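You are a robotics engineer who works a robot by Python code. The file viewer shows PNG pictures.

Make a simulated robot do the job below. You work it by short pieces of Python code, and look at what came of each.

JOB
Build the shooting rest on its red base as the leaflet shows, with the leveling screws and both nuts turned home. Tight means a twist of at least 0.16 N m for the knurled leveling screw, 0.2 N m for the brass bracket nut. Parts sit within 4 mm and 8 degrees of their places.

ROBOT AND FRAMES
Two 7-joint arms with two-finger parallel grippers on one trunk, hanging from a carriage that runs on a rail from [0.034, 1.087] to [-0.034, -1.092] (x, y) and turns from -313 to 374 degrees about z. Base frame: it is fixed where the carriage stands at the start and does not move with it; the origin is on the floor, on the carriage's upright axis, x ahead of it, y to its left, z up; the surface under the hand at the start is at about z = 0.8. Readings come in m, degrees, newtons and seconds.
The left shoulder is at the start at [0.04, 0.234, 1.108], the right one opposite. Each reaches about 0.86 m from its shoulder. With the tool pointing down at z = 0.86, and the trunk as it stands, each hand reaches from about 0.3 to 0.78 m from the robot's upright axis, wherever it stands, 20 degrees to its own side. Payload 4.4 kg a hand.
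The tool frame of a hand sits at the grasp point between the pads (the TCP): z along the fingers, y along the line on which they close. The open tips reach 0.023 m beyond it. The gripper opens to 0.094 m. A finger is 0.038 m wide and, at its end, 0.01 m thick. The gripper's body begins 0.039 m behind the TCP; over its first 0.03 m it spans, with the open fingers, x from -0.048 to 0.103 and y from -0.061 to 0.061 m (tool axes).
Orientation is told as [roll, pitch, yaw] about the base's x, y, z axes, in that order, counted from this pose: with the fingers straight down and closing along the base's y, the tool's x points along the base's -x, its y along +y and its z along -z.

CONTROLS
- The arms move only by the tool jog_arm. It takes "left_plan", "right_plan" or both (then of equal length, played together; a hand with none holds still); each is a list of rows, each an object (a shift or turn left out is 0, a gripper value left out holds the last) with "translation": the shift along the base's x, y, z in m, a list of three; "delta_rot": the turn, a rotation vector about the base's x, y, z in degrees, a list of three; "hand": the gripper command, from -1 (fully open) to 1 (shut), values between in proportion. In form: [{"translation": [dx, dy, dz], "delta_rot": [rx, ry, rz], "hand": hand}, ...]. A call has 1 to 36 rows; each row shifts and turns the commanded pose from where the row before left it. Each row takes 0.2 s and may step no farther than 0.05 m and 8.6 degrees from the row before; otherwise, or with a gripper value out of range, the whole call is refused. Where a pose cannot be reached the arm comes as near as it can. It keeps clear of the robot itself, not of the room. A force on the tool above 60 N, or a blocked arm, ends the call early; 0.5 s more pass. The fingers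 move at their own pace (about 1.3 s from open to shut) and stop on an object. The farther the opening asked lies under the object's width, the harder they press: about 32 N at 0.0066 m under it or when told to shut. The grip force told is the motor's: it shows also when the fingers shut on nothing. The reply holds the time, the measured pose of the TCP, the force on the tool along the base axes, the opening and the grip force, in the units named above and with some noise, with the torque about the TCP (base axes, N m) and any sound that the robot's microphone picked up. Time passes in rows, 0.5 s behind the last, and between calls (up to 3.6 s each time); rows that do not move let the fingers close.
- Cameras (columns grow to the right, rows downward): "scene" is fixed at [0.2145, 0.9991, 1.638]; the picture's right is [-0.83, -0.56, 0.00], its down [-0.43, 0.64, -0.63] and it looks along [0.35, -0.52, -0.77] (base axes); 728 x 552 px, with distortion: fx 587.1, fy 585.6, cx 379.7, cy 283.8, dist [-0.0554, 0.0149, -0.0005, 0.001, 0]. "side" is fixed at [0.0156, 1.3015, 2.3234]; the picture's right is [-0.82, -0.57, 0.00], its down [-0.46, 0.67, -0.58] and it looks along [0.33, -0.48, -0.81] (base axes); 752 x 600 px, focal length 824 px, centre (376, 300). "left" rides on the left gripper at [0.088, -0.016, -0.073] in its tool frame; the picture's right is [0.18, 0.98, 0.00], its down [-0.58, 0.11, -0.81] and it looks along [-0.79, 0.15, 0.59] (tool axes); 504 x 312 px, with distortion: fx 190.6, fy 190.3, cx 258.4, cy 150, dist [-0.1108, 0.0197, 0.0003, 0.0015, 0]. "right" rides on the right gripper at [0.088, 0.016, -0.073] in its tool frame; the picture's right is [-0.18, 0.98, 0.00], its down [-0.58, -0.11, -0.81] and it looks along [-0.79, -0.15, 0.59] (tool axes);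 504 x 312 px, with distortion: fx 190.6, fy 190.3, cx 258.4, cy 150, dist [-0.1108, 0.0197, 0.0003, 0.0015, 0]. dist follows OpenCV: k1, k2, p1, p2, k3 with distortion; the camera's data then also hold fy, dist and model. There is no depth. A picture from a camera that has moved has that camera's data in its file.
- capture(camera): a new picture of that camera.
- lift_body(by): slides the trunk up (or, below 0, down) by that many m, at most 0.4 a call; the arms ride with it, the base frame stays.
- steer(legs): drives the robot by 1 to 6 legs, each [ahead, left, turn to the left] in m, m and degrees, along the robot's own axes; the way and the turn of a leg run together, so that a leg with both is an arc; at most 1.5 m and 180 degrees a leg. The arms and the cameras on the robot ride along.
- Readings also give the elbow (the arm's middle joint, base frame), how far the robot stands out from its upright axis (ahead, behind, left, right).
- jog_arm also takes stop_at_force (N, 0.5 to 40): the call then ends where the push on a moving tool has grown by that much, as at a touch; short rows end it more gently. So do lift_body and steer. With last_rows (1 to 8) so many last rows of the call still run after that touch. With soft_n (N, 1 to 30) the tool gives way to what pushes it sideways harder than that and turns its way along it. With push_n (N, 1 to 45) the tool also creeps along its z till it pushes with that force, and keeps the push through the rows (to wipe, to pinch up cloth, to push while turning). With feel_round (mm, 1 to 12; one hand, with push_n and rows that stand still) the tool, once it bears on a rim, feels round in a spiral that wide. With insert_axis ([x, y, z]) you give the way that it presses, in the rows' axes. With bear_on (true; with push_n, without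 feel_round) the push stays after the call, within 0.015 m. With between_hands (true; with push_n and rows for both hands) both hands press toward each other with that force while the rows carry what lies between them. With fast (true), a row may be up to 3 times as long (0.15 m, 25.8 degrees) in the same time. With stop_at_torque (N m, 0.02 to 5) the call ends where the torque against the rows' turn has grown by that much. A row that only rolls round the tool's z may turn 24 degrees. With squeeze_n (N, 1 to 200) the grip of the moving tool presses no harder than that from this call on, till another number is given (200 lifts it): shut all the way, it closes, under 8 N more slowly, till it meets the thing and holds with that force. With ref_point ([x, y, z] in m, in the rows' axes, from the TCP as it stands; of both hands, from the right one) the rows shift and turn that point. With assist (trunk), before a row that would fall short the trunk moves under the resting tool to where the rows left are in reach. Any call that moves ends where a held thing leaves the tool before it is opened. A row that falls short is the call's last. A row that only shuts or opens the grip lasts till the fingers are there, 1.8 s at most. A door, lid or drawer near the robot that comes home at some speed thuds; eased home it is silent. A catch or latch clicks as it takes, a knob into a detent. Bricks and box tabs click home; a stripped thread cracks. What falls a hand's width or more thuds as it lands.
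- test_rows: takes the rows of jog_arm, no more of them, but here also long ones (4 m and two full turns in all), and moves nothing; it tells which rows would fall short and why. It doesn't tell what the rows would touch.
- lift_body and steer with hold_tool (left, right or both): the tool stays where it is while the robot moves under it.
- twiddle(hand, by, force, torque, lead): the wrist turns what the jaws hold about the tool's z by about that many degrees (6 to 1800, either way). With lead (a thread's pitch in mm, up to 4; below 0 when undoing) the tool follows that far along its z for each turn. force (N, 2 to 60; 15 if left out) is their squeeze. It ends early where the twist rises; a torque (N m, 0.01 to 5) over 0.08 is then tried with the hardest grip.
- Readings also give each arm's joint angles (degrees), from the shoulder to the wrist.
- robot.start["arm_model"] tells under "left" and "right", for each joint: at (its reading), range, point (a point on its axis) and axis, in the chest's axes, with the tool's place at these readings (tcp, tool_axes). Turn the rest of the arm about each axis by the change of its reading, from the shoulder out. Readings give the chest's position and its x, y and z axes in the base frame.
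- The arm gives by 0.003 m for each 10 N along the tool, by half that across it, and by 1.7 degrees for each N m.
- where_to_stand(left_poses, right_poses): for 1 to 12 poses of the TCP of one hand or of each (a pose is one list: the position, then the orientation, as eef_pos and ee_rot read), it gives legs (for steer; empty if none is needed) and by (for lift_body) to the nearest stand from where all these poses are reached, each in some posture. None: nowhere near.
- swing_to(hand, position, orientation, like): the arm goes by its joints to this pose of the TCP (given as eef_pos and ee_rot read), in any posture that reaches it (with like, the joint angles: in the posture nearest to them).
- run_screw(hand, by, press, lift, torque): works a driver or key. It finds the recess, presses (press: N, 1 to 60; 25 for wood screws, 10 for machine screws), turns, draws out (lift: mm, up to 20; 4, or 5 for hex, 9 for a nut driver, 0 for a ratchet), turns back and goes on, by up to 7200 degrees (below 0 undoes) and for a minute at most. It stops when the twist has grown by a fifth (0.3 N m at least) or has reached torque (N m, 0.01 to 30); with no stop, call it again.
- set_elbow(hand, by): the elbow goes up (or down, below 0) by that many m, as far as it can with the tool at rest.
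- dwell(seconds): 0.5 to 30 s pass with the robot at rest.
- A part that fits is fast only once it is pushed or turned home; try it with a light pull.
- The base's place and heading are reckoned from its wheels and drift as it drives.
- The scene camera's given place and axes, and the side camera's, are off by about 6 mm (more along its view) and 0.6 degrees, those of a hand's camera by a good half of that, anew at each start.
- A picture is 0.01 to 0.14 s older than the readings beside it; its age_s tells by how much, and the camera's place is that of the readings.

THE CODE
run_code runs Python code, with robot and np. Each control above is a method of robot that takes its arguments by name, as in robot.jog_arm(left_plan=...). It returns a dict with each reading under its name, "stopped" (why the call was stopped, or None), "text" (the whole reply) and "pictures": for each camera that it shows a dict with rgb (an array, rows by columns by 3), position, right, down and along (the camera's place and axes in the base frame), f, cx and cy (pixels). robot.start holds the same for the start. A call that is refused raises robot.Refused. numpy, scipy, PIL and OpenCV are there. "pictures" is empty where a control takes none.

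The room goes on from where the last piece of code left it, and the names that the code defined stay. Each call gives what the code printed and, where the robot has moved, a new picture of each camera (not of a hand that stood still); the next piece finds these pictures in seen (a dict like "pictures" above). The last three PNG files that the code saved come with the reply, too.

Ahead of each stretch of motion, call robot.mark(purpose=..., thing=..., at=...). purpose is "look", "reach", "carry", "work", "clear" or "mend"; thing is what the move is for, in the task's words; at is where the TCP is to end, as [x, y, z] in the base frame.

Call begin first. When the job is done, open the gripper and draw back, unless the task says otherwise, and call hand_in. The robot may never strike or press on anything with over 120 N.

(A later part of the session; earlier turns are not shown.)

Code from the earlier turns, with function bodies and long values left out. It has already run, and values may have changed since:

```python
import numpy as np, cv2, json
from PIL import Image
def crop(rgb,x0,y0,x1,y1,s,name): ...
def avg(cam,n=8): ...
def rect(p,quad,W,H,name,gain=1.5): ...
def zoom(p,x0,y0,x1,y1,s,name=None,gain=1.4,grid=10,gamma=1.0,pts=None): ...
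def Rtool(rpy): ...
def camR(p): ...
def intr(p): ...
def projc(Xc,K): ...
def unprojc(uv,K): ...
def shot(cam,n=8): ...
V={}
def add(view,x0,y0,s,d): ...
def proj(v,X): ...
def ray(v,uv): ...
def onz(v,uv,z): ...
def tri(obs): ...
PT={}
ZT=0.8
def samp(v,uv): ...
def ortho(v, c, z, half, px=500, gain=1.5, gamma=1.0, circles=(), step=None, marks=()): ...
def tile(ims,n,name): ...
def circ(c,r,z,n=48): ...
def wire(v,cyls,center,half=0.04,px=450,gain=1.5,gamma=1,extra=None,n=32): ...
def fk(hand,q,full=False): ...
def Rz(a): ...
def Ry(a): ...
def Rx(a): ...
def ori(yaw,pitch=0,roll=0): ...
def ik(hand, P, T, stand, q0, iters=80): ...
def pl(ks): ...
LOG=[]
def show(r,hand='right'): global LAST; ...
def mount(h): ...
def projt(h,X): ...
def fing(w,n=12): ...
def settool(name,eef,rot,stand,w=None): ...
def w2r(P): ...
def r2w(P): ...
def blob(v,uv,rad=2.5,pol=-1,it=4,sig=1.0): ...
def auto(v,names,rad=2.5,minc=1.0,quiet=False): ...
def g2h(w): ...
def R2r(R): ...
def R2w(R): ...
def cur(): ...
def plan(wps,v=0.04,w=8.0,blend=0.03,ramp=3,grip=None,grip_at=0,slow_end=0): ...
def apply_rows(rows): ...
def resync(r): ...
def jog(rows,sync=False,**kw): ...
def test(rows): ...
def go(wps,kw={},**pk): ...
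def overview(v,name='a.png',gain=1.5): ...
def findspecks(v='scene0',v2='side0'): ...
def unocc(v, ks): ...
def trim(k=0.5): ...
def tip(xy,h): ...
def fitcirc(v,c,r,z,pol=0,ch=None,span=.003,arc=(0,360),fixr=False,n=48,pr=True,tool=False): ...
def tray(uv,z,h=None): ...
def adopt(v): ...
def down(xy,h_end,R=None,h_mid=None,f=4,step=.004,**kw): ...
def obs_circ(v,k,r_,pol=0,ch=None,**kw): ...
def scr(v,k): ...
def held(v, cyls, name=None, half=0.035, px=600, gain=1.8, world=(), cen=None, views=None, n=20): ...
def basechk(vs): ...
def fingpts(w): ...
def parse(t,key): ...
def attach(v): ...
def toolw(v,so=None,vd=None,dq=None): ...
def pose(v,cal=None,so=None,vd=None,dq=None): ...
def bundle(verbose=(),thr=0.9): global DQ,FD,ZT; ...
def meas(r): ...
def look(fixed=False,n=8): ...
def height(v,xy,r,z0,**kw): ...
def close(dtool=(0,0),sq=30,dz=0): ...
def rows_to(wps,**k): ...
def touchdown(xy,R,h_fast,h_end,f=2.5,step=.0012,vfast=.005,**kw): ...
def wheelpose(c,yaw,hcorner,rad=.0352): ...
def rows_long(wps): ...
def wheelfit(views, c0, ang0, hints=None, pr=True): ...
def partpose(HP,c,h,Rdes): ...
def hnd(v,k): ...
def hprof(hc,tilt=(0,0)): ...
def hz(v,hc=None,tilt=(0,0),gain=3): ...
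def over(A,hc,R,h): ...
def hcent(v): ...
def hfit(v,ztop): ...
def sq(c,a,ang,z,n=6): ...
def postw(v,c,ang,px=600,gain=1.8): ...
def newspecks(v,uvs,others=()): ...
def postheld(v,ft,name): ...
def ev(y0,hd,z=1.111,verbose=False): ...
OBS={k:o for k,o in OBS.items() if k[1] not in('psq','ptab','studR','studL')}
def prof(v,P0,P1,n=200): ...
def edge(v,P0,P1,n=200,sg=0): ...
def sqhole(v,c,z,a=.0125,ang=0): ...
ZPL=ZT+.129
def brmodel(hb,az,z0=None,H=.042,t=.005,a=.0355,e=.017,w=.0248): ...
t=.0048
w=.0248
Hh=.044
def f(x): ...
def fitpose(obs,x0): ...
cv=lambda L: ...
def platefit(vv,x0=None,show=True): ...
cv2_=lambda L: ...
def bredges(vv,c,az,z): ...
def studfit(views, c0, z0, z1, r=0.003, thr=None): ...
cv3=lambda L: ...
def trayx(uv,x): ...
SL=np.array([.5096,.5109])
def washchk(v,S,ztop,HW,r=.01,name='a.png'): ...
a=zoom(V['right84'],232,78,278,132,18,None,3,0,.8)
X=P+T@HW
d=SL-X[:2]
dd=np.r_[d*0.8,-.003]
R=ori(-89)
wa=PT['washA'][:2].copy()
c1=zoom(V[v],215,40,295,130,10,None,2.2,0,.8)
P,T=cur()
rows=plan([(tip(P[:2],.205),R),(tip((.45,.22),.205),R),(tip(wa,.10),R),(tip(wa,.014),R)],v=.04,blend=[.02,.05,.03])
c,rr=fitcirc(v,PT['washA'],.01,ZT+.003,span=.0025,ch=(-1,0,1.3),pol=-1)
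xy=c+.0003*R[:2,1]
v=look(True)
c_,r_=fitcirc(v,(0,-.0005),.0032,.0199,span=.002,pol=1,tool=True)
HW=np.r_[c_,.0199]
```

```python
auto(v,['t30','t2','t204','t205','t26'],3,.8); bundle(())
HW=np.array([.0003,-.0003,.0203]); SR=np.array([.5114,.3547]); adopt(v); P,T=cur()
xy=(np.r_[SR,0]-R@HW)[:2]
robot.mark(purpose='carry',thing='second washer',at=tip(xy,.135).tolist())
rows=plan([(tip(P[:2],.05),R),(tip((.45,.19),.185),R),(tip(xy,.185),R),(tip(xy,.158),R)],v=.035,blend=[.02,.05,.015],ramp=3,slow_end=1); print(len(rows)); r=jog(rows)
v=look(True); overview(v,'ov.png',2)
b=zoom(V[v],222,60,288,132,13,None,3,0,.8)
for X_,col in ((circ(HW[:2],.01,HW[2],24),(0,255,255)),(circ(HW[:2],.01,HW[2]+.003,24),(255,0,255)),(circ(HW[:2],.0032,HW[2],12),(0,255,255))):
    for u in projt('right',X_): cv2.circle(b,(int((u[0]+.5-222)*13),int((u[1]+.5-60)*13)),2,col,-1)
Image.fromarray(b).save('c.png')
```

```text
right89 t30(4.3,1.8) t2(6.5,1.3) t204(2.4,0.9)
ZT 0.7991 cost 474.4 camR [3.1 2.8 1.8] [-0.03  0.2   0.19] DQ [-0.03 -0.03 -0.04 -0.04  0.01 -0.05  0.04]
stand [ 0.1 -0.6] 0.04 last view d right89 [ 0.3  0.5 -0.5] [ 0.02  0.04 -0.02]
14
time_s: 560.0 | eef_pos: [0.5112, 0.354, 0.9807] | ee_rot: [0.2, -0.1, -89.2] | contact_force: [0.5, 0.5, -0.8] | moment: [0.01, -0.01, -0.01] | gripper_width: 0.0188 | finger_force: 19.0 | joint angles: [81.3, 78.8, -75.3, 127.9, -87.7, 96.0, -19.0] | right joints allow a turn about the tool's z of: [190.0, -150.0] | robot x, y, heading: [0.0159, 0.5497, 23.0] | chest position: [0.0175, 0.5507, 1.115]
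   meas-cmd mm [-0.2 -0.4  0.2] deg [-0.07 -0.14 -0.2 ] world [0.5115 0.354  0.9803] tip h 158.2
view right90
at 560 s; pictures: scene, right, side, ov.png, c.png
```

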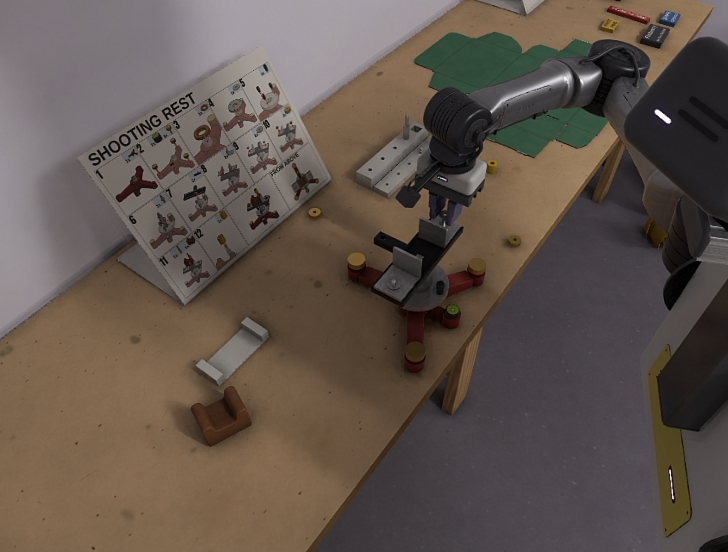

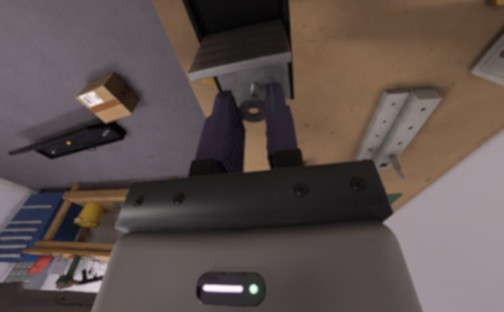

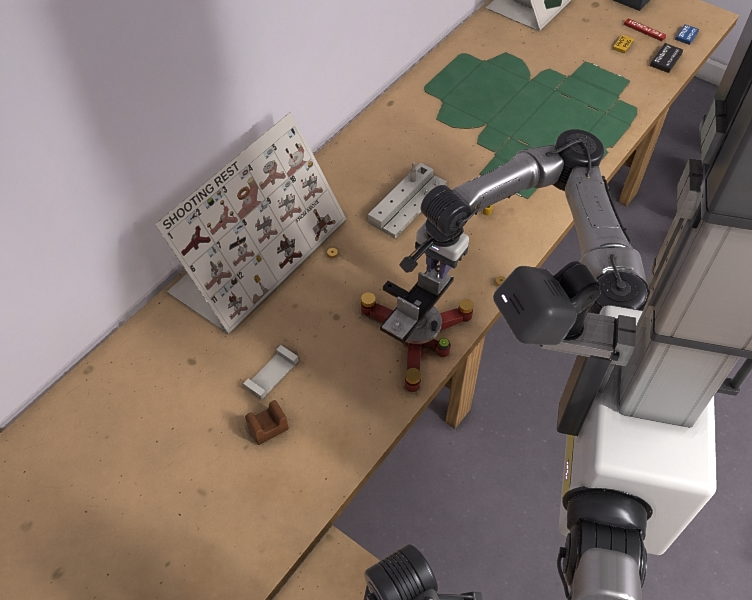

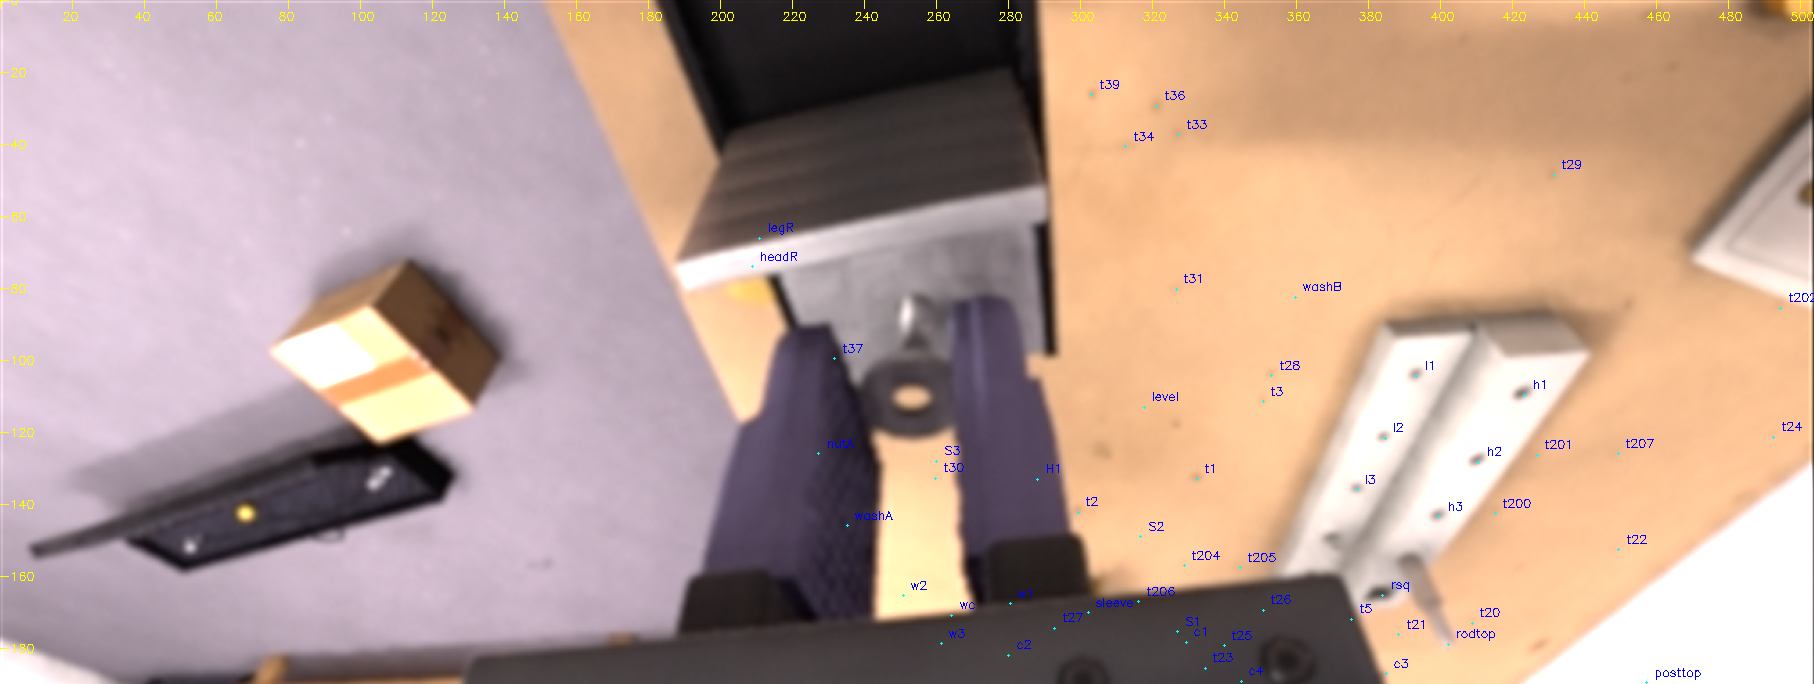

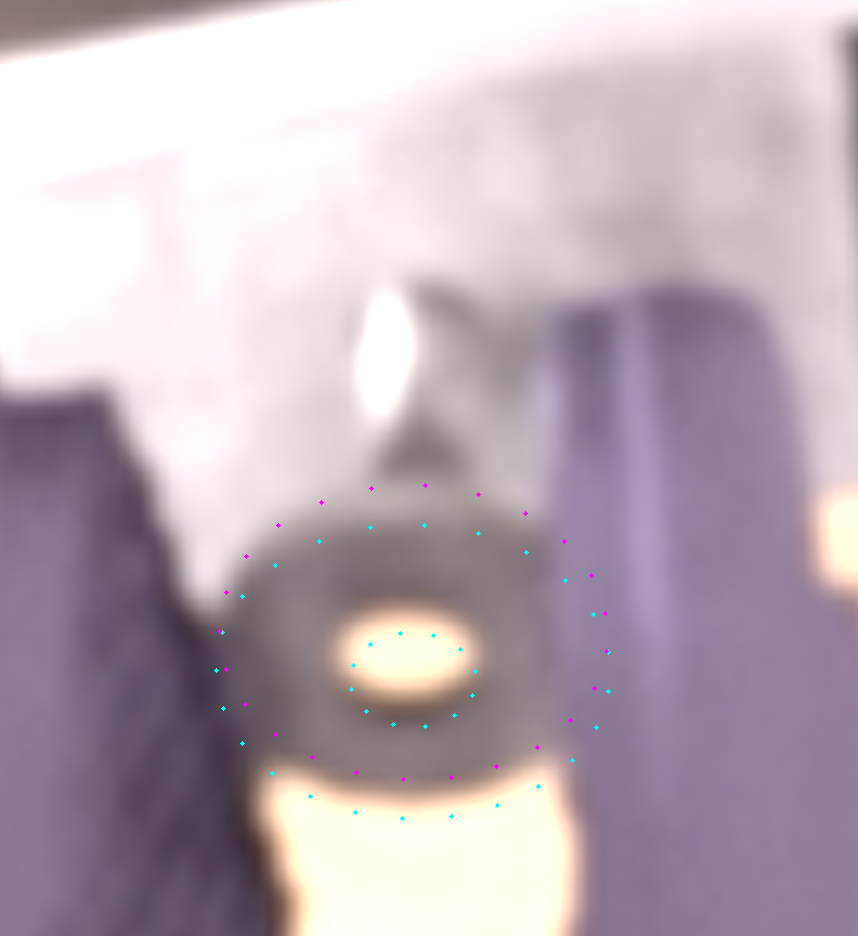

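```python
auto(v,['t39','t36','t33','t34','t29','t31','t28','t3','t1','h1','h2','h3','l1','l2','t2'],2.5,.8); bundle(())
HW=np.array([.0006,-.0004,.0203]); P,T=toolw(v); X=P+T@HW; d=SR-X[:2]; print(X,d*1e3,(X[2]-ZT)*1e3)
ims=held(v,[(*HW[:2],.01,HW[2]),(*HW[:2],.0032,HW[2])],None,half=.022,px=600,gain=1.7,world=[(SR,.003,ZPL+.0195),(SR,.0033,ZPL+.0045)],cen=.033)
tile(ims,3,'a.png')
cvo=lambda L:np.array(L)/3.6-.5
xb=fitpose([(v,[[-w,a+t,Hh],[-w,a,Hh],[w,a+t,Hh],[w,a,Hh],[-w,a+t,0],[w,a+t,0]],cvo([[672,263],[686,292],[1044,183],[1047,214],[732,127],[1011,66]]))],[.512,.355,ZPL,0,0,0])
```

```text
right90 t39(3.9,0.2) t36(2.9,0.2) t33(2.0,0.3) t34(1.7,0.3) t29(1.8,0.8) t31(1.4,0.5) t28(2.7,0.7) t3(2.4,0.8) t1(4.0,0.6) h1(17.3,1.0) h2(16.6,0.9) h3(13.5,0.8) l1(12.6,0.8) l2(12.4,0.8) t2(1.1,1.1)
ZT 0.7991 cost 487.5 camR [3.1 2.8 1.8] [-0.03  0.2   0.19] DQ [-0.03 -0.03 -0.03 -0.03  0.01 -0.05  0.04]
stand [ 0.1 -0.6] 0.04 last view d right90 [-0.5  0.4  1. ] [-0.11 -0.09  0.03]
[0.51098712 0.35467847 0.96039868] [0.41287832 0.02152982] 161.29546770720427
Traceback (most recent call last):
  File "code151", line 6, in <module>
    xb=fitpose([(v,[[-w,a+t,Hh],[-w,a,Hh],[w,a+t,Hh],[w,a,Hh],[-w,a+t,0],[w,a+t,0]],cvo([[672,263],[686,292],[1044,183],[1047,214],[732,127],[1011,66]]))],[.512,.355,ZPL,0,0,0])
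  File "code126", line 4, in fitpose
    s=least_squares(f,x0); print('pos',s.x[:2].round(4),'h %.1f'%((s.x[2]-ZT)*1e3),'rot',np.degrees(s.x[3:]).round(2),'res',s.fun.round(1)); return s.x
  File "code126", line 3, in f
    Rb=Rot.from_rotvec(x[3:]).as_matrix(); return np.concatenate([(proj(vv,np.array(M_)@Rb.T+x[:3])-np.array(u_)).ravel() for vv,M_,u_ in obs])
                                                                           ~~~~~~~~^^^^
ValueError: setting an array element with a sequence. The requested array has an inhomogeneous shape after 2 dimensions. The detected shape was (6, 3) + inhomogeneous part.
at 560 s; pictures: a.png
```

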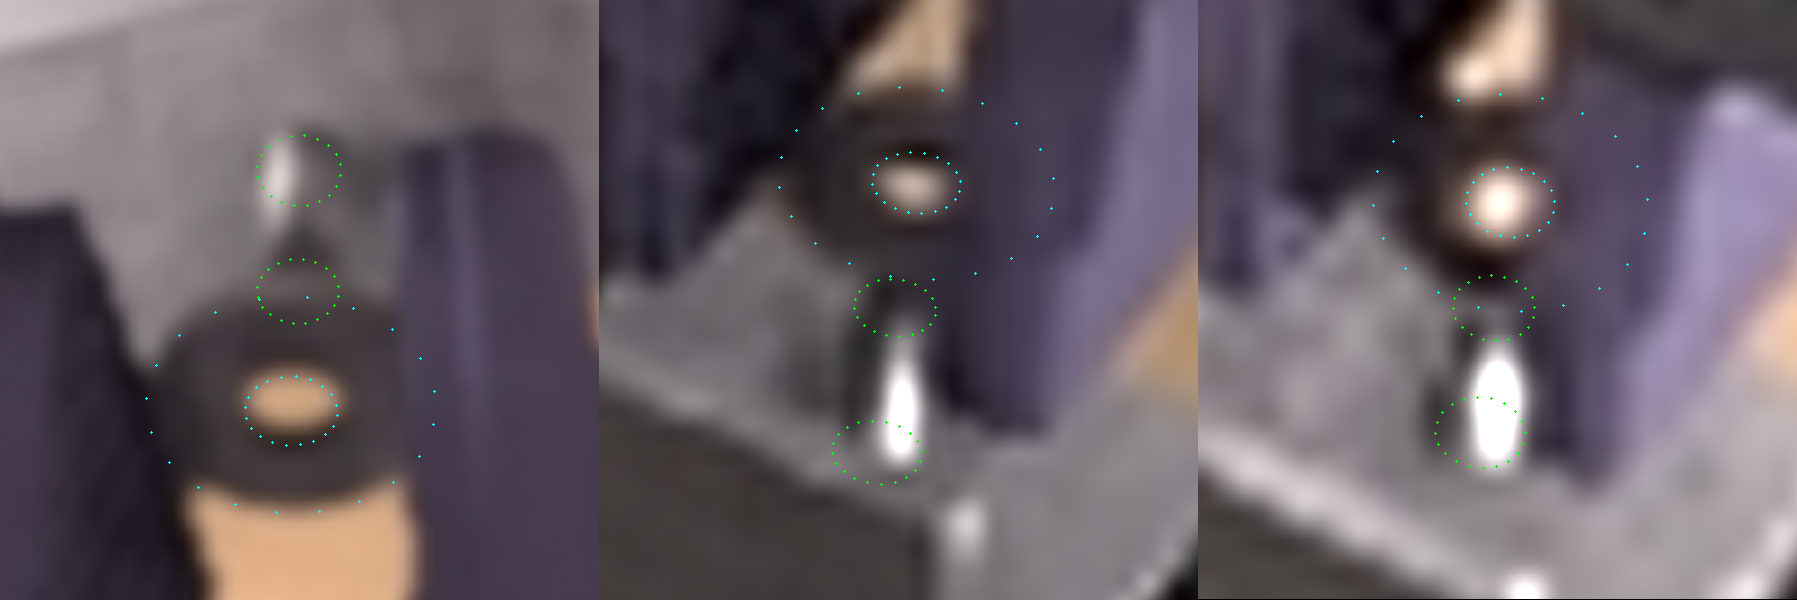

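```python
BR=dict(t=.0048,a=.036,e=.017,w=.0248,H=.044)
rows=[{'translation':[.0003,.0002,-.003]}]+[{'translation':[0,0,-.0025]}]+[{'translation':[0,0,-.0012]}]*6+[{'translation':[0,0,-.0025]}]*3+[{'translation':[0,0,-.0015]}]*6
r=jog(rows,stop_at_force=2.0)
hh=(r2w(meas(r)[0])[2]-.023-ZT)
if hh<.138:
    P,T=cur(); robot.mark(purpose='clear',thing='second washer',at=tip(P[:2],.16).tolist())
    r=jog([{'hand':g2h(.030)}]+plan([(tip(P[:2],.160),T)],v=.013,ramp=2))
v=look(True); Image.fromarray(zoom(V[v],175,20,315,130,9,None,2.0,0,.8)).save('c.png')
```

```text
time_s: 563.5 | eef_pos: [0.5107, 0.3553, 0.9574] | ee_rot: [0.1, 0.0, -89.2] | contact_force: [0.6, -0.2, 1.8] | moment: [0.05, 0.01, -0.02] | gripper_width: 0.0188 | finger_force: 18.5 | joint angles: [78.6, 78.9, -76.5, 128.0, -90.5, 93.1, -19.2] | right joints allow a turn about the tool's z of: [190.0, -150.0] | robot x, y, heading: [0.0159, 0.5497, 23.0] | chest position: [0.0174, 0.5507, 1.1148] | stopped in row 15 (right hand): the force on the tool changed by as much as was asked; the commanded pose now lies on the row's line, as far along as the tool got
STOPPED: stopped in row 15 (right hand): the force on the tool changed by as much as was asked; the commanded pose now lies on the row's line, as far along as the tool got
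   meas-cmd mm [-1.1  0.6  6.1] deg [ 0.02 -0.04 -0.2 ] world [0.5109 0.3552 0.957 ] tip h 134.9
time_s: 565.1 | eef_pos: [0.5111, 0.3556, 0.9833] | ee_rot: [0.2, 0.0, -89.1] | contact_force: [0.0, 0.1, -0.3] | moment: [0.02, 0.0, -0.03] | gripper_width: 0.0297 | finger_force: 0.1 | joint angles: [80.9, 78.5, -74.2, 127.8, -87.4, 96.4, -19.0] | right joints allow a turn about the tool's z of: [190.0, -150.0] | robot x, y, heading: [0.0159, 0.5497, 23.0] | chest position: [0.0174, 0.5506, 1.1148]
   meas-cmd mm [0.4 0.3 0.8] deg [ 0.  -0.1  0.1] world [0.5113 0.3555 0.9829] tip h 160.8
view right91
at 565 s; pictures: scene, right, side, c.png
```

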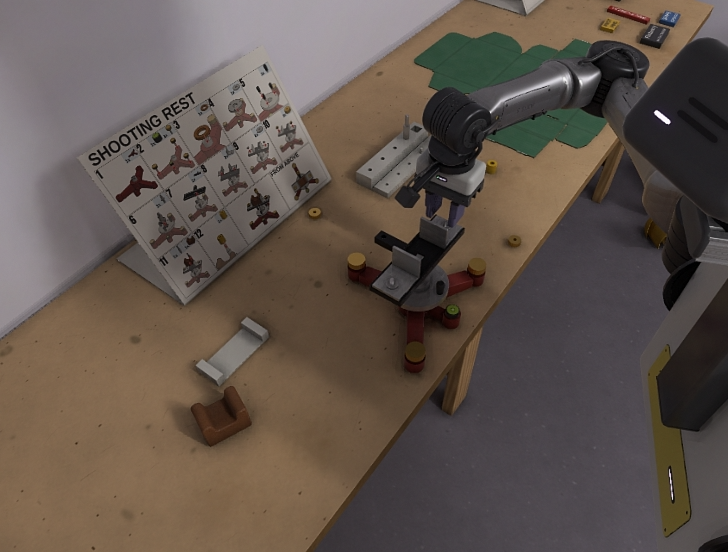

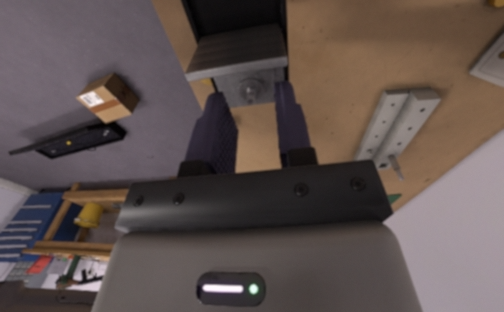

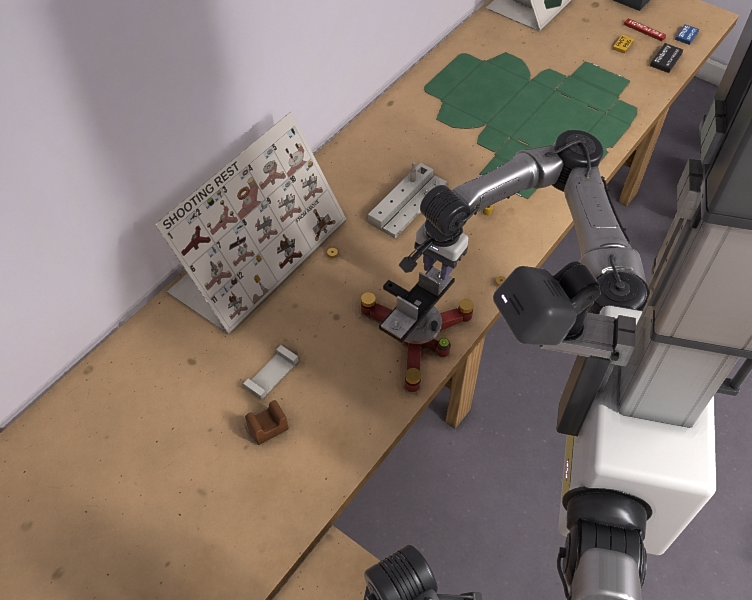

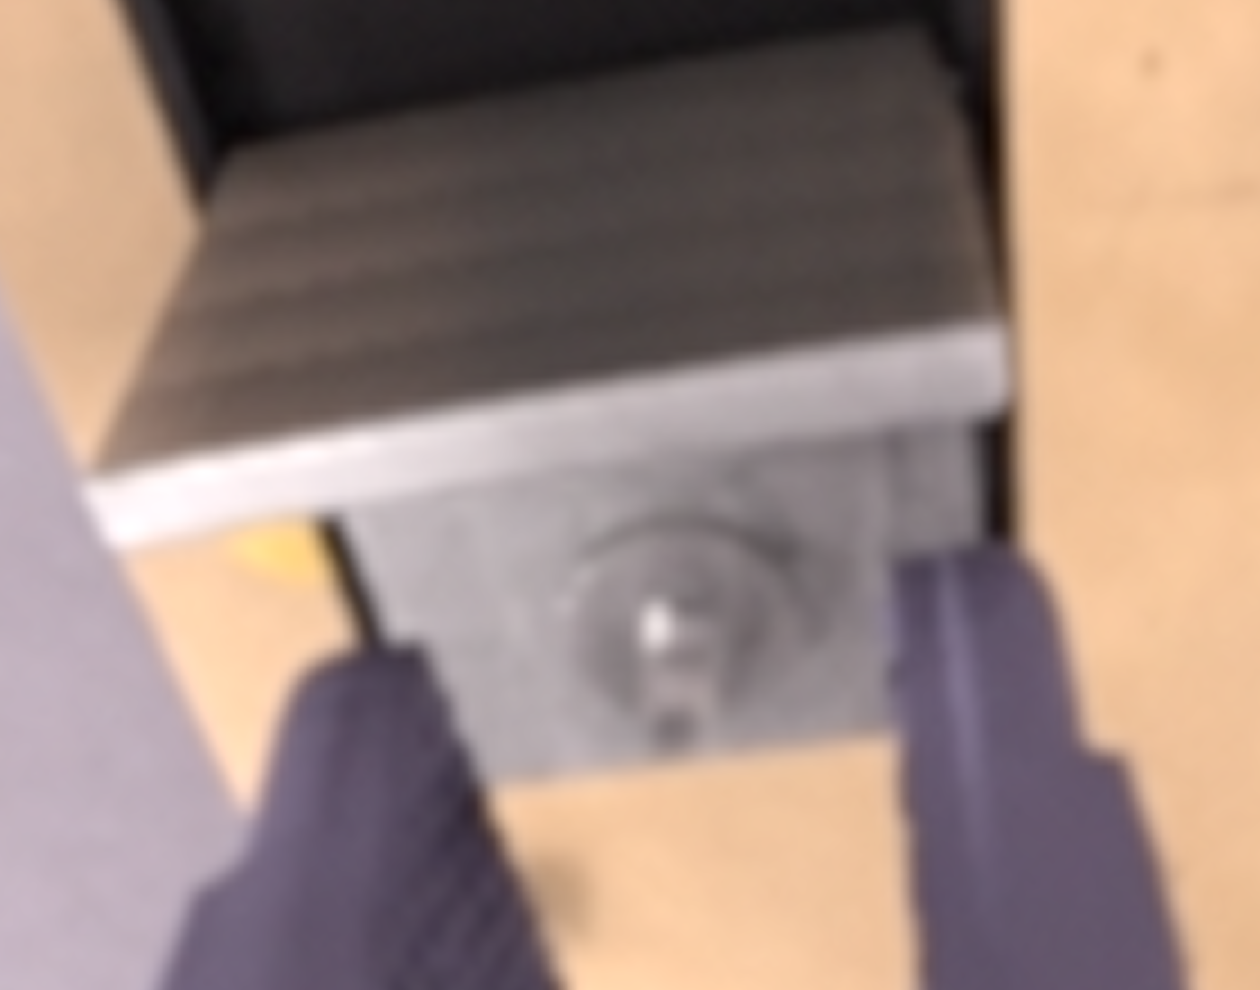

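```python
auto(v,['t39','t36','t33','t34','t29','t31','t28','t3','t1','h1','h2','h3','l1','l2','t2'],2.5,.8); bundle(())
for t_ in LOG:
    if 'twiddle' in t_ or 'rolled' in t_ or 'stroke' in t_:
        print([l for l in t_.split('\n') if l.startswith(('time','right_eef','right_ee_rot','right_gripper','right_elbow')) or 'roll' in l or 'stroke' in l or 'twist' in l]); print()
Image.fromarray(np.hstack([ortho(vv,(.52,.433),ZPL+.004,.11,900,2.0,.8) for vv in ('scene90','scene91')])).save('b.png')
ims=[ortho(v,SR,ZPL+h_,.015,440,1.8,.9,step=.005,circles=[(*SR,.003)]) for h_ in (.008,.020)]+[ortho(vv,SL,ZPL+.008,.015,440,1.8,.9,step=.005,circles=[(*SL,.003),(*SL,.01)]) for vv in ('scene90','scene91')]
tile(ims,4,'a.png')
```

```text
right91 t39(3.0,0.3) t36(2.8,0.3) t33(1.8,0.1) t34(1.7,0.2) t29(1.8,0.2) t31(1.4,0.1) t28(2.7,0.1) t3(2.3,0.2) t1(3.2,0.2) h1(17.6,0.2) h2(14.8,0.3) h3(13.5,0.2) l1(12.9,0.1) l2(11.0,0.3)
ZT 0.7991 cost 489.8 camR [3.1 2.8 1.8] [-0.03  0.2   0.19] DQ [-0.04 -0.03 -0.04 -0.03  0.01 -0.05  0.04]
stand [ 0.1 -0.6] 0.04 last view d right91 [ 0.1  0.1 -0. ] [-0.01  0.02  0.04]
['time_s: 75.8', 'right_eef_pos: [0.4491, 0.3235, 0.8601]', 'right_ee_rot: [-0.7, 0.2, 179.2]', 'right_gripper_width: 0.0481', 'right_elbow: [0.3802, 0.0016, 1.0396]', 'fingers rolled: 720.0', 'strokes: 5']

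['time_s: 133.7', 'right_eef_pos: [0.4498, 0.3251, 0.8607]', 'right_ee_rot: [-0.7, 0.5, -126.5]', 'right_gripper_width: 0.0473', 'right_elbow: [0.3752, 0.0027, 1.0235]', 'fingers rolled: 715.0', 'strokes: 6', 'stopped: the twist at the wrist rose to the torque asked for']

['time_s: 205.1', 'right_eef_pos: [0.6355, 0.4353, 0.86]', 'right_ee_rot: [0.5, 0.5, 89.6]', 'right_gripper_width: 0.0482', 'right_elbow: [0.4667, 0.1688, 0.9429]', 'fingers rolled: 1080.0', 'strokes: 7']

['time_s: 243.5', 'right_eef_pos: [0.6362, 0.4364, 0.8581]', 'right_ee_rot: [0.3, -0.4, 158.3]', 'right_gripper_width: 0.0482', 'right_elbow: [0.498, 0.1457, 1.0708]', 'fingers rolled: 301.0', 'strokes: 4', 'stopped: the twist at the wrist rose to the torque asked for']

['time_s: 316.9', 'right_eef_pos: [0.4466, 0.5414, 0.8604]', 'right_ee_rot: [0.6, -0.6, 129.0]', 'right_gripper_width: 0.0481', 'right_elbow: [0.4687, 0.2359, 0.9097]', 'fingers rolled: 1070.0', 'strokes: 7']

['time_s: 363.2', 'right_eef_pos: [0.4458, 0.5412, 0.8591]', 'right_ee_rot: [-0.5, 0.5, -65.5]', 'right_gripper_width: 0.0483', 'right_elbow: [0.5227, 0.2282, 1.091]', 'fingers rolled: 360.0', 'strokes: 5', 'stopped: the twist at the wrist rose to the torque asked for']
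at 565 s; pictures: b.png, a.png
```

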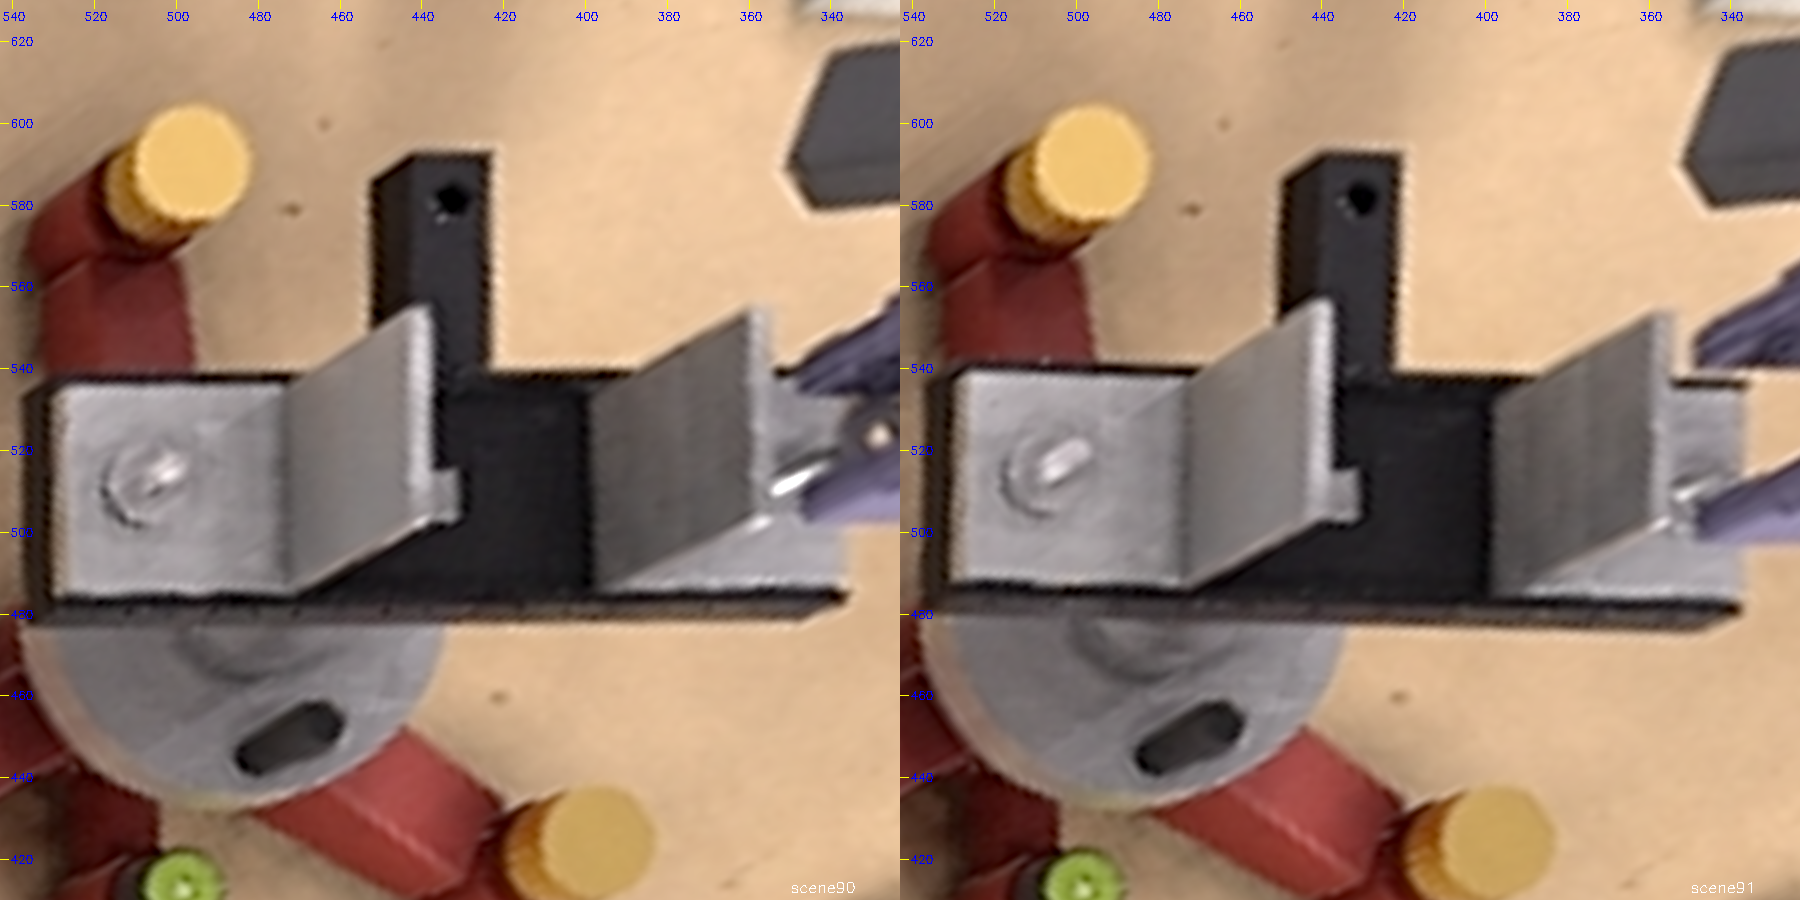

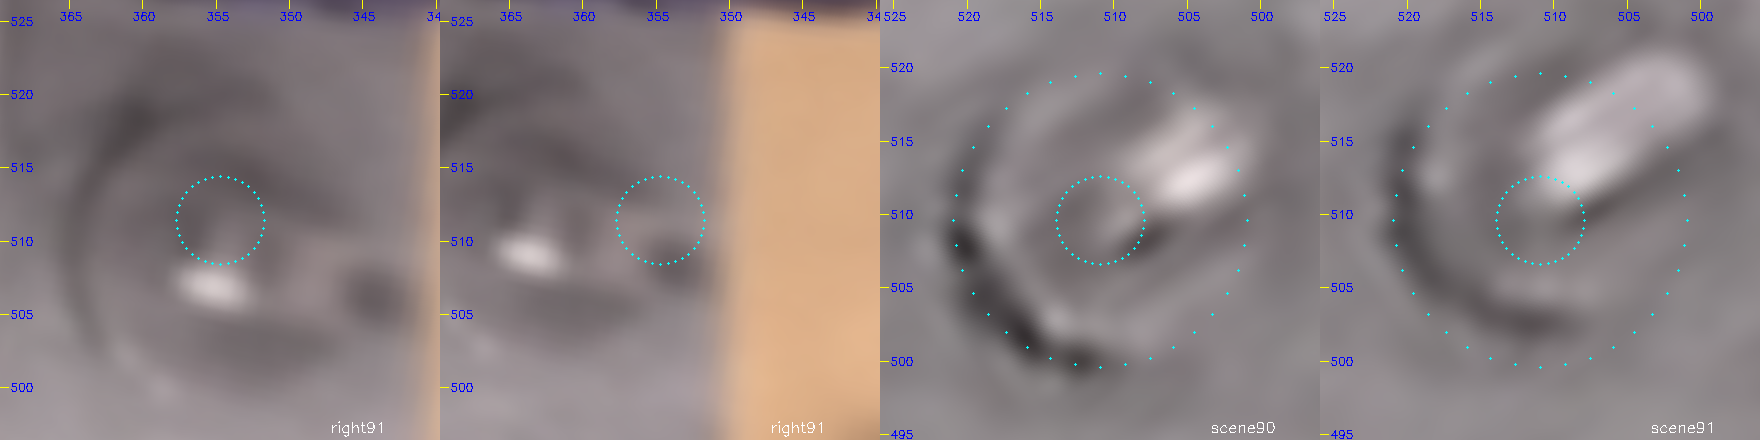

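```python
adopt(v); P,T=cur(); R=ori(-62); na=PT['nutA'][:2].copy()
robot.mark(purpose='reach',thing='brass bracket nut',at=tip(na,.003).tolist())
rows=plan([(tip(P[:2]+[0,-.012],.19),T),(tip((.445,.22),.17),R),(tip(na,.09),R),(tip(na,.022),R)],v=.04,blend=[.015,.04,.03],grip=.038,grip_at=.2); print(len(rows)); r=jog(rows)
v=look(True); overview(v,'ov.png',1.3)
```

```text
11
time_s: 567.7 | eef_pos: [0.4306, 0.1967, 0.8449] | ee_rot: [0.1, -0.1, -62.0] | contact_force: [-0.6, 0.0, -0.6] | moment: [-0.03, 0.03, 0.0] | gripper_width: 0.0377 | finger_force: 0.1 | joint angles: [74.0, 107.1, -99.0, 132.9, -103.6, 69.1, -67.1] | right joints allow a turn about the tool's z of: [240.0, -100.0] | robot x, y, heading: [0.0159, 0.5496, 23.0] | chest position: [0.0174, 0.5495, 1.1119]
   meas-cmd mm [0.2 1.  0.4] deg [-0.02 -0.09 -0.01] world [0.4309 0.1964 0.8445] tip h 22.4
view right92
at 568 s; pictures: scene, right, side, ov.png
```

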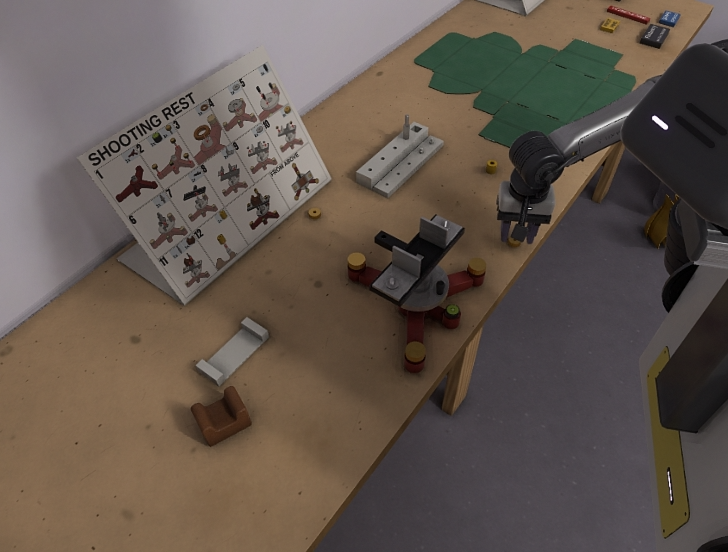

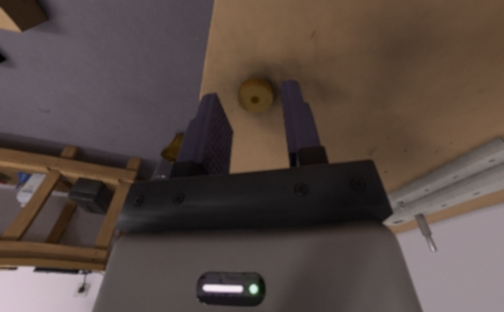

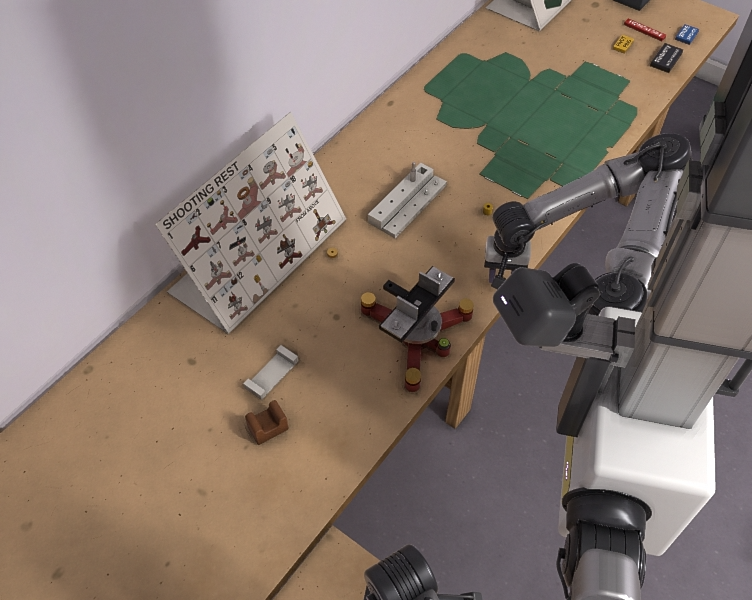

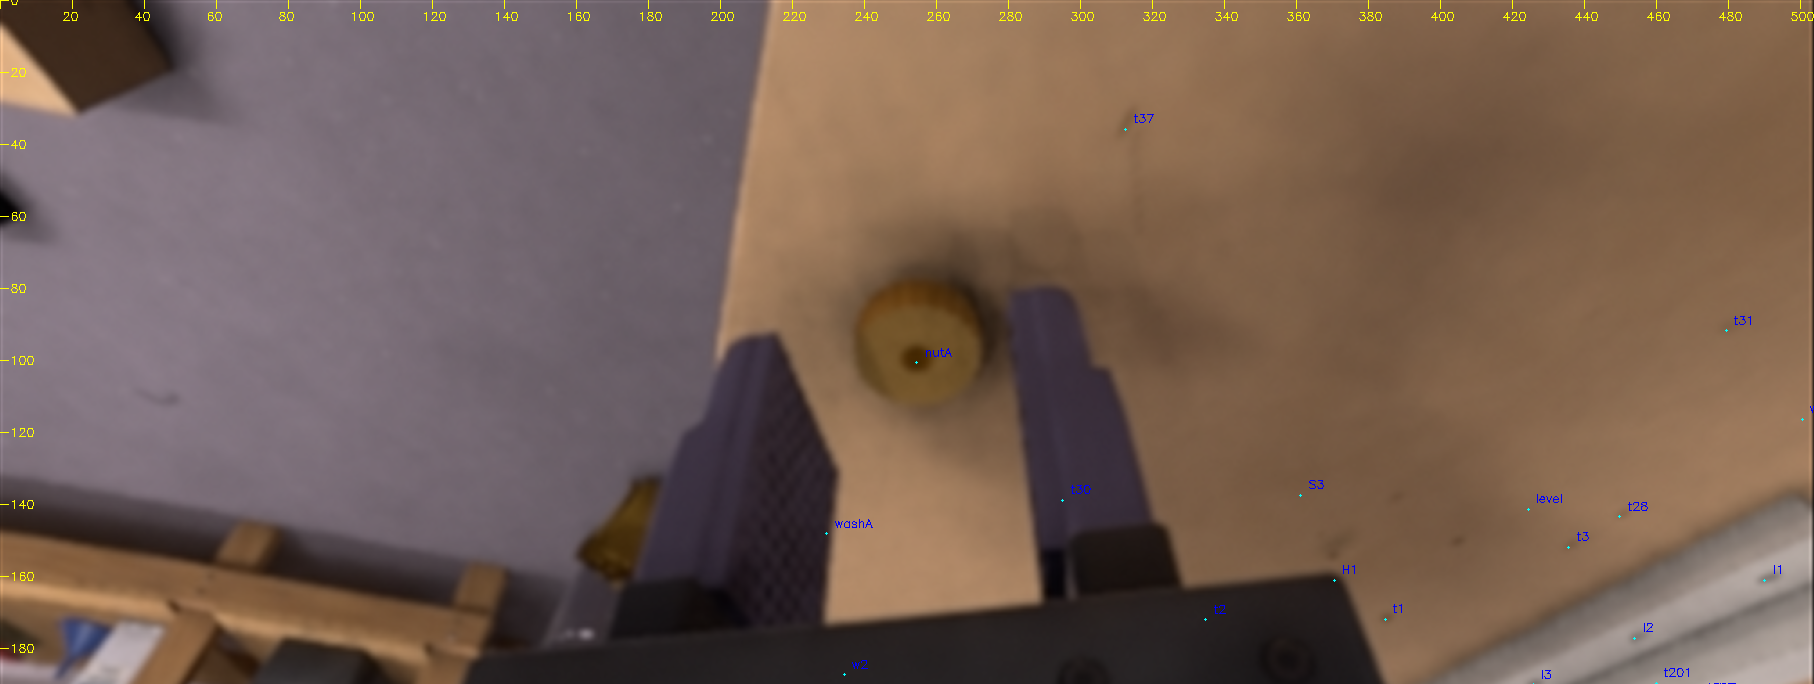

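```python
auto(v,['t37','t1','t3','t28','t31','l1','l2'],3,.8); 
obs_circ(v,'nutA',.003,span=.002,pol=1,ch=(0,1,0)); 
for vv in ('right69','right71','right74','right76'): obs_circ(vv,'nutA',.0125,span=.003,pol=-1,ch=(0,1,-.6),fixr=False) if False else None
bundle(('nutA',))
print([k_[0] for k_ in OBS if k_[1]=='nutA'])
c,rr=fitcirc(v,PT['nutA'],.0125,PT['nutA'][2],span=.0025,ch=(0,1,-1),pol=-1)
tile([wire(vv,[(c,rr,ZT,PT['nutA'][2]),(c,.003,None,PT['nutA'][2])],PT['nutA']-[0,0,.005],.022,600,1.8 if vv==v else 1.2,1,None,20) for vv in (v,'scene91','right74')],3,'a.png')
```

```text
right92 t37(3.5,1.8) t1(4.2,0.6) t3(2.7,1.0) t28(3.1,1.3) t31(1.9,1.2) l1(4.6,1.6) l2(3.0,1.0)
right92 circle [0.4303 0.1963] r 2.94 mad 0.04
ZT 0.7991 cost 494.8 camR [3.1 2.8 1.8] [-0.03  0.2   0.19] DQ [-0.04 -0.03 -0.03 -0.04  0.01 -0.05  0.04]
stand [ 0.1 -0.7] 0.04 last view d right92 [ 0.2 -0.7  0.2] [ 0.01  0.   -0.08]
nutA [0.4306 0.1954 0.8107] h=11.6
['scene0', 'left0', 'right5', 'right6', 'right10', 'right11', 'right12', 'right14', 'right27', 'right28', 'right29', 'right30', 'right31', 'right32', 'right44', 'right92']
right92 circle [0.4298 0.1985] r 13.47 mad 0.67
at 568 s; pictures: a.png
```

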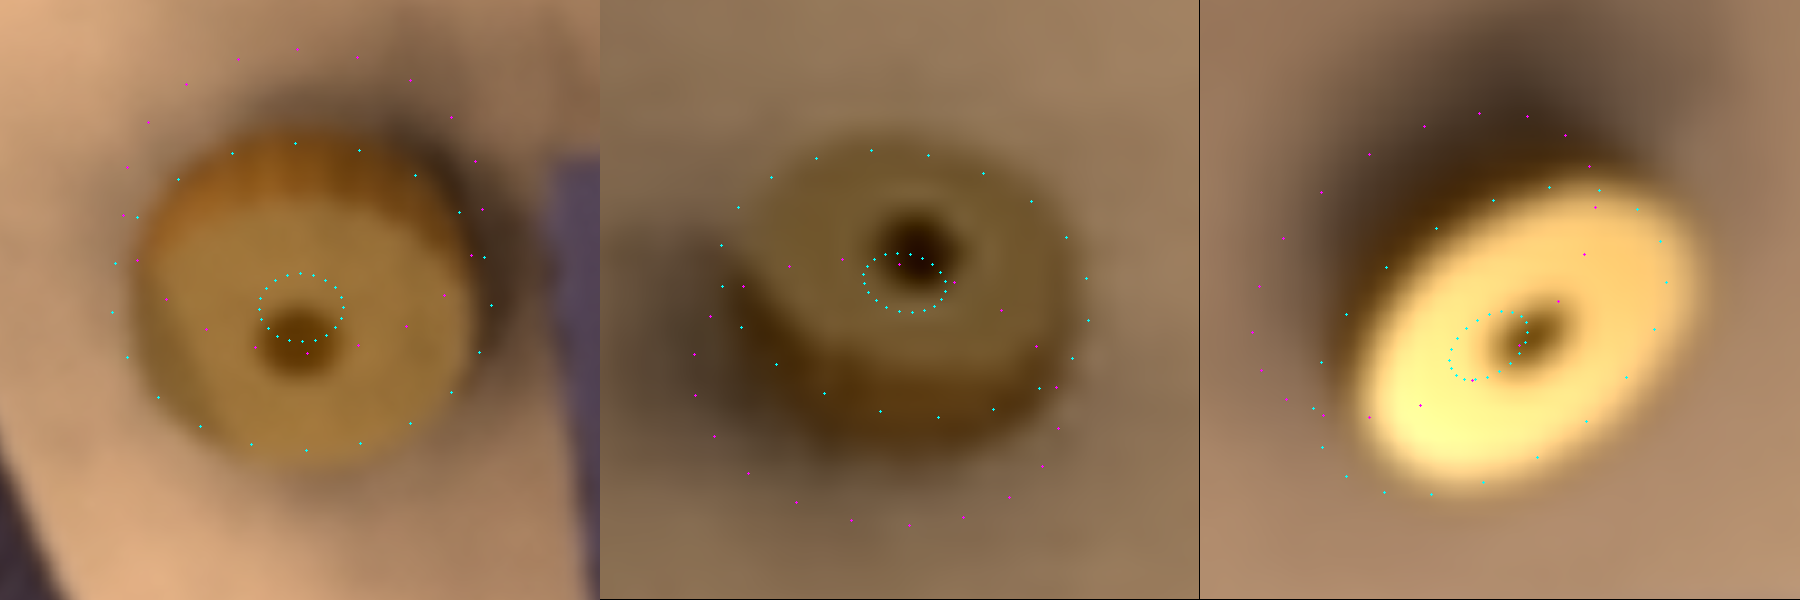

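```python
adopt(v); xy=PT['nutA'][:2]+.0003*R[:2,1]
r=go([(tip(xy,.014),R),(tip(xy,.0035),R)],v=.006,blend=.003,ramp=1)
v=look(); auto(v,['t37','t1','t3','t28','t31','l1','l2'],3,.8); obs_circ(v,'nutA',.003,span=.002,pol=1,ch=(0,1,0)); bundle(('nutA',))
P,T=toolw(v); N=T.T@(PT['nutA']-P); print('nut in tool',N*1e3)
dx=N[0] if abs(N[0])>.0004 else 0
r=close((dx*.8,0),sq=20); v=look(True)
auto(v,['t37','t1','t3','t28','t31','l1','l2'],3,.8); bundle(())
P,T=toolw(v); zt=P[2]-PT['nutA'][2]; c_,r_=fitcirc(v,(0,-.0003),.003,zt,span=.002,pol=1,ch=(0,1,0),tool=True); HN=np.r_[c_,zt]; print(HN)
held(v,[(*c_,.012,zt),(*c_,.003,zt),(*c_,.012,zt+.0116)],'a.png',half=.025,px=600,gain=2.2)
```

```text
time_s: 568.8 | eef_pos: [0.4313, 0.1959, 0.8261] | ee_rot: [0.1, 0.0, -62.2] | contact_force: [0.5, -0.1, 0.3] | moment: [0.02, 0.04, -0.01] | gripper_width: 0.0377 | finger_force: 0.0 | joint angles: [72.6, 105.6, -101.0, 131.6, -105.8, 66.3, -66.0] | right joints allow a turn about the tool's z of: [240.0, -100.0] | robot x, y, heading: [0.0159, 0.5497, 23.0] | chest position: [0.0174, 0.5495, 1.1118]
   meas-cmd mm [ 0.7 -0.1  0.2] deg [ 0.06 -0.05 -0.22] world [0.4316 0.1955 0.8257] tip h 3.7
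view right93
right93 t37(3.9,0.3) t1(4.2,0.8) t3(2.3,1.0) t28(3.0,1.2) t31(2.0,1.7)
right93 circle [0.4308 0.1962] r 2.96 mad 0.07
ZT 0.7990 cost 499.4 camR [3.1 2.8 1.8] [-0.03  0.2   0.19] DQ [-0.04 -0.02 -0.03 -0.03  0.   -0.05  0.05]
stand [ 0.1 -0.6] 0.04 last view d right93 [-0.3  0.1  0.9] [ 0.02 -0.08 -0.02]
nutA [0.4306 0.1955 0.8107] h=11.6
nut in tool [ 0.61161415 -0.99469466 15.86697191]
time_s: 569.9 | eef_pos: [0.4313, 0.1958, 0.8262] | ee_rot: [0.1, 0.0, -62.2] | contact_force: [-0.8, -0.2, -0.5] | moment: [-0.01, 0.01, 0.0] | gripper_width: 0.024 | finger_force: 14.0 | joint angles: [72.6, 105.6, -101.0, 131.6, -105.8, 66.3, -66.0] | right joints allow a turn about the tool's z of: [240.0, -100.0] | robot x, y, heading: [0.0159, 0.5497, 23.0] | chest position: [0.0174, 0.5495, 1.1119]
   meas-cmd mm [ 0.9 -0.6  0.3] deg [ 0.06 -0.05 -0.21] world [0.4316 0.1954 0.8258] tip h 3.8
view right94
right94 t37(3.9,0.7) t1(4.0,0.1) t3(2.4,0.1) t28(3.0,0.2) t31(1.9,0.7) l2(2.4,0.1)
ZT 0.7990 cost 501.8 camR [3.1 2.8 1.8] [-0.03  0.2   0.19] DQ [-0.04 -0.02 -0.03 -0.03  0.   -0.05  0.05]
stand [ 0.1 -0.6] 0.04 last view d right94 [-0.3  0.3  0.1] [ 0.01 -0.01 -0.02]
right94 circle [ 0.0002 -0.0003] r 2.95 mad 0.12
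[ 0.00021553 -0.00026576  0.0151683 ]
at 570 s; pictures: scene, right, side, a.png
```

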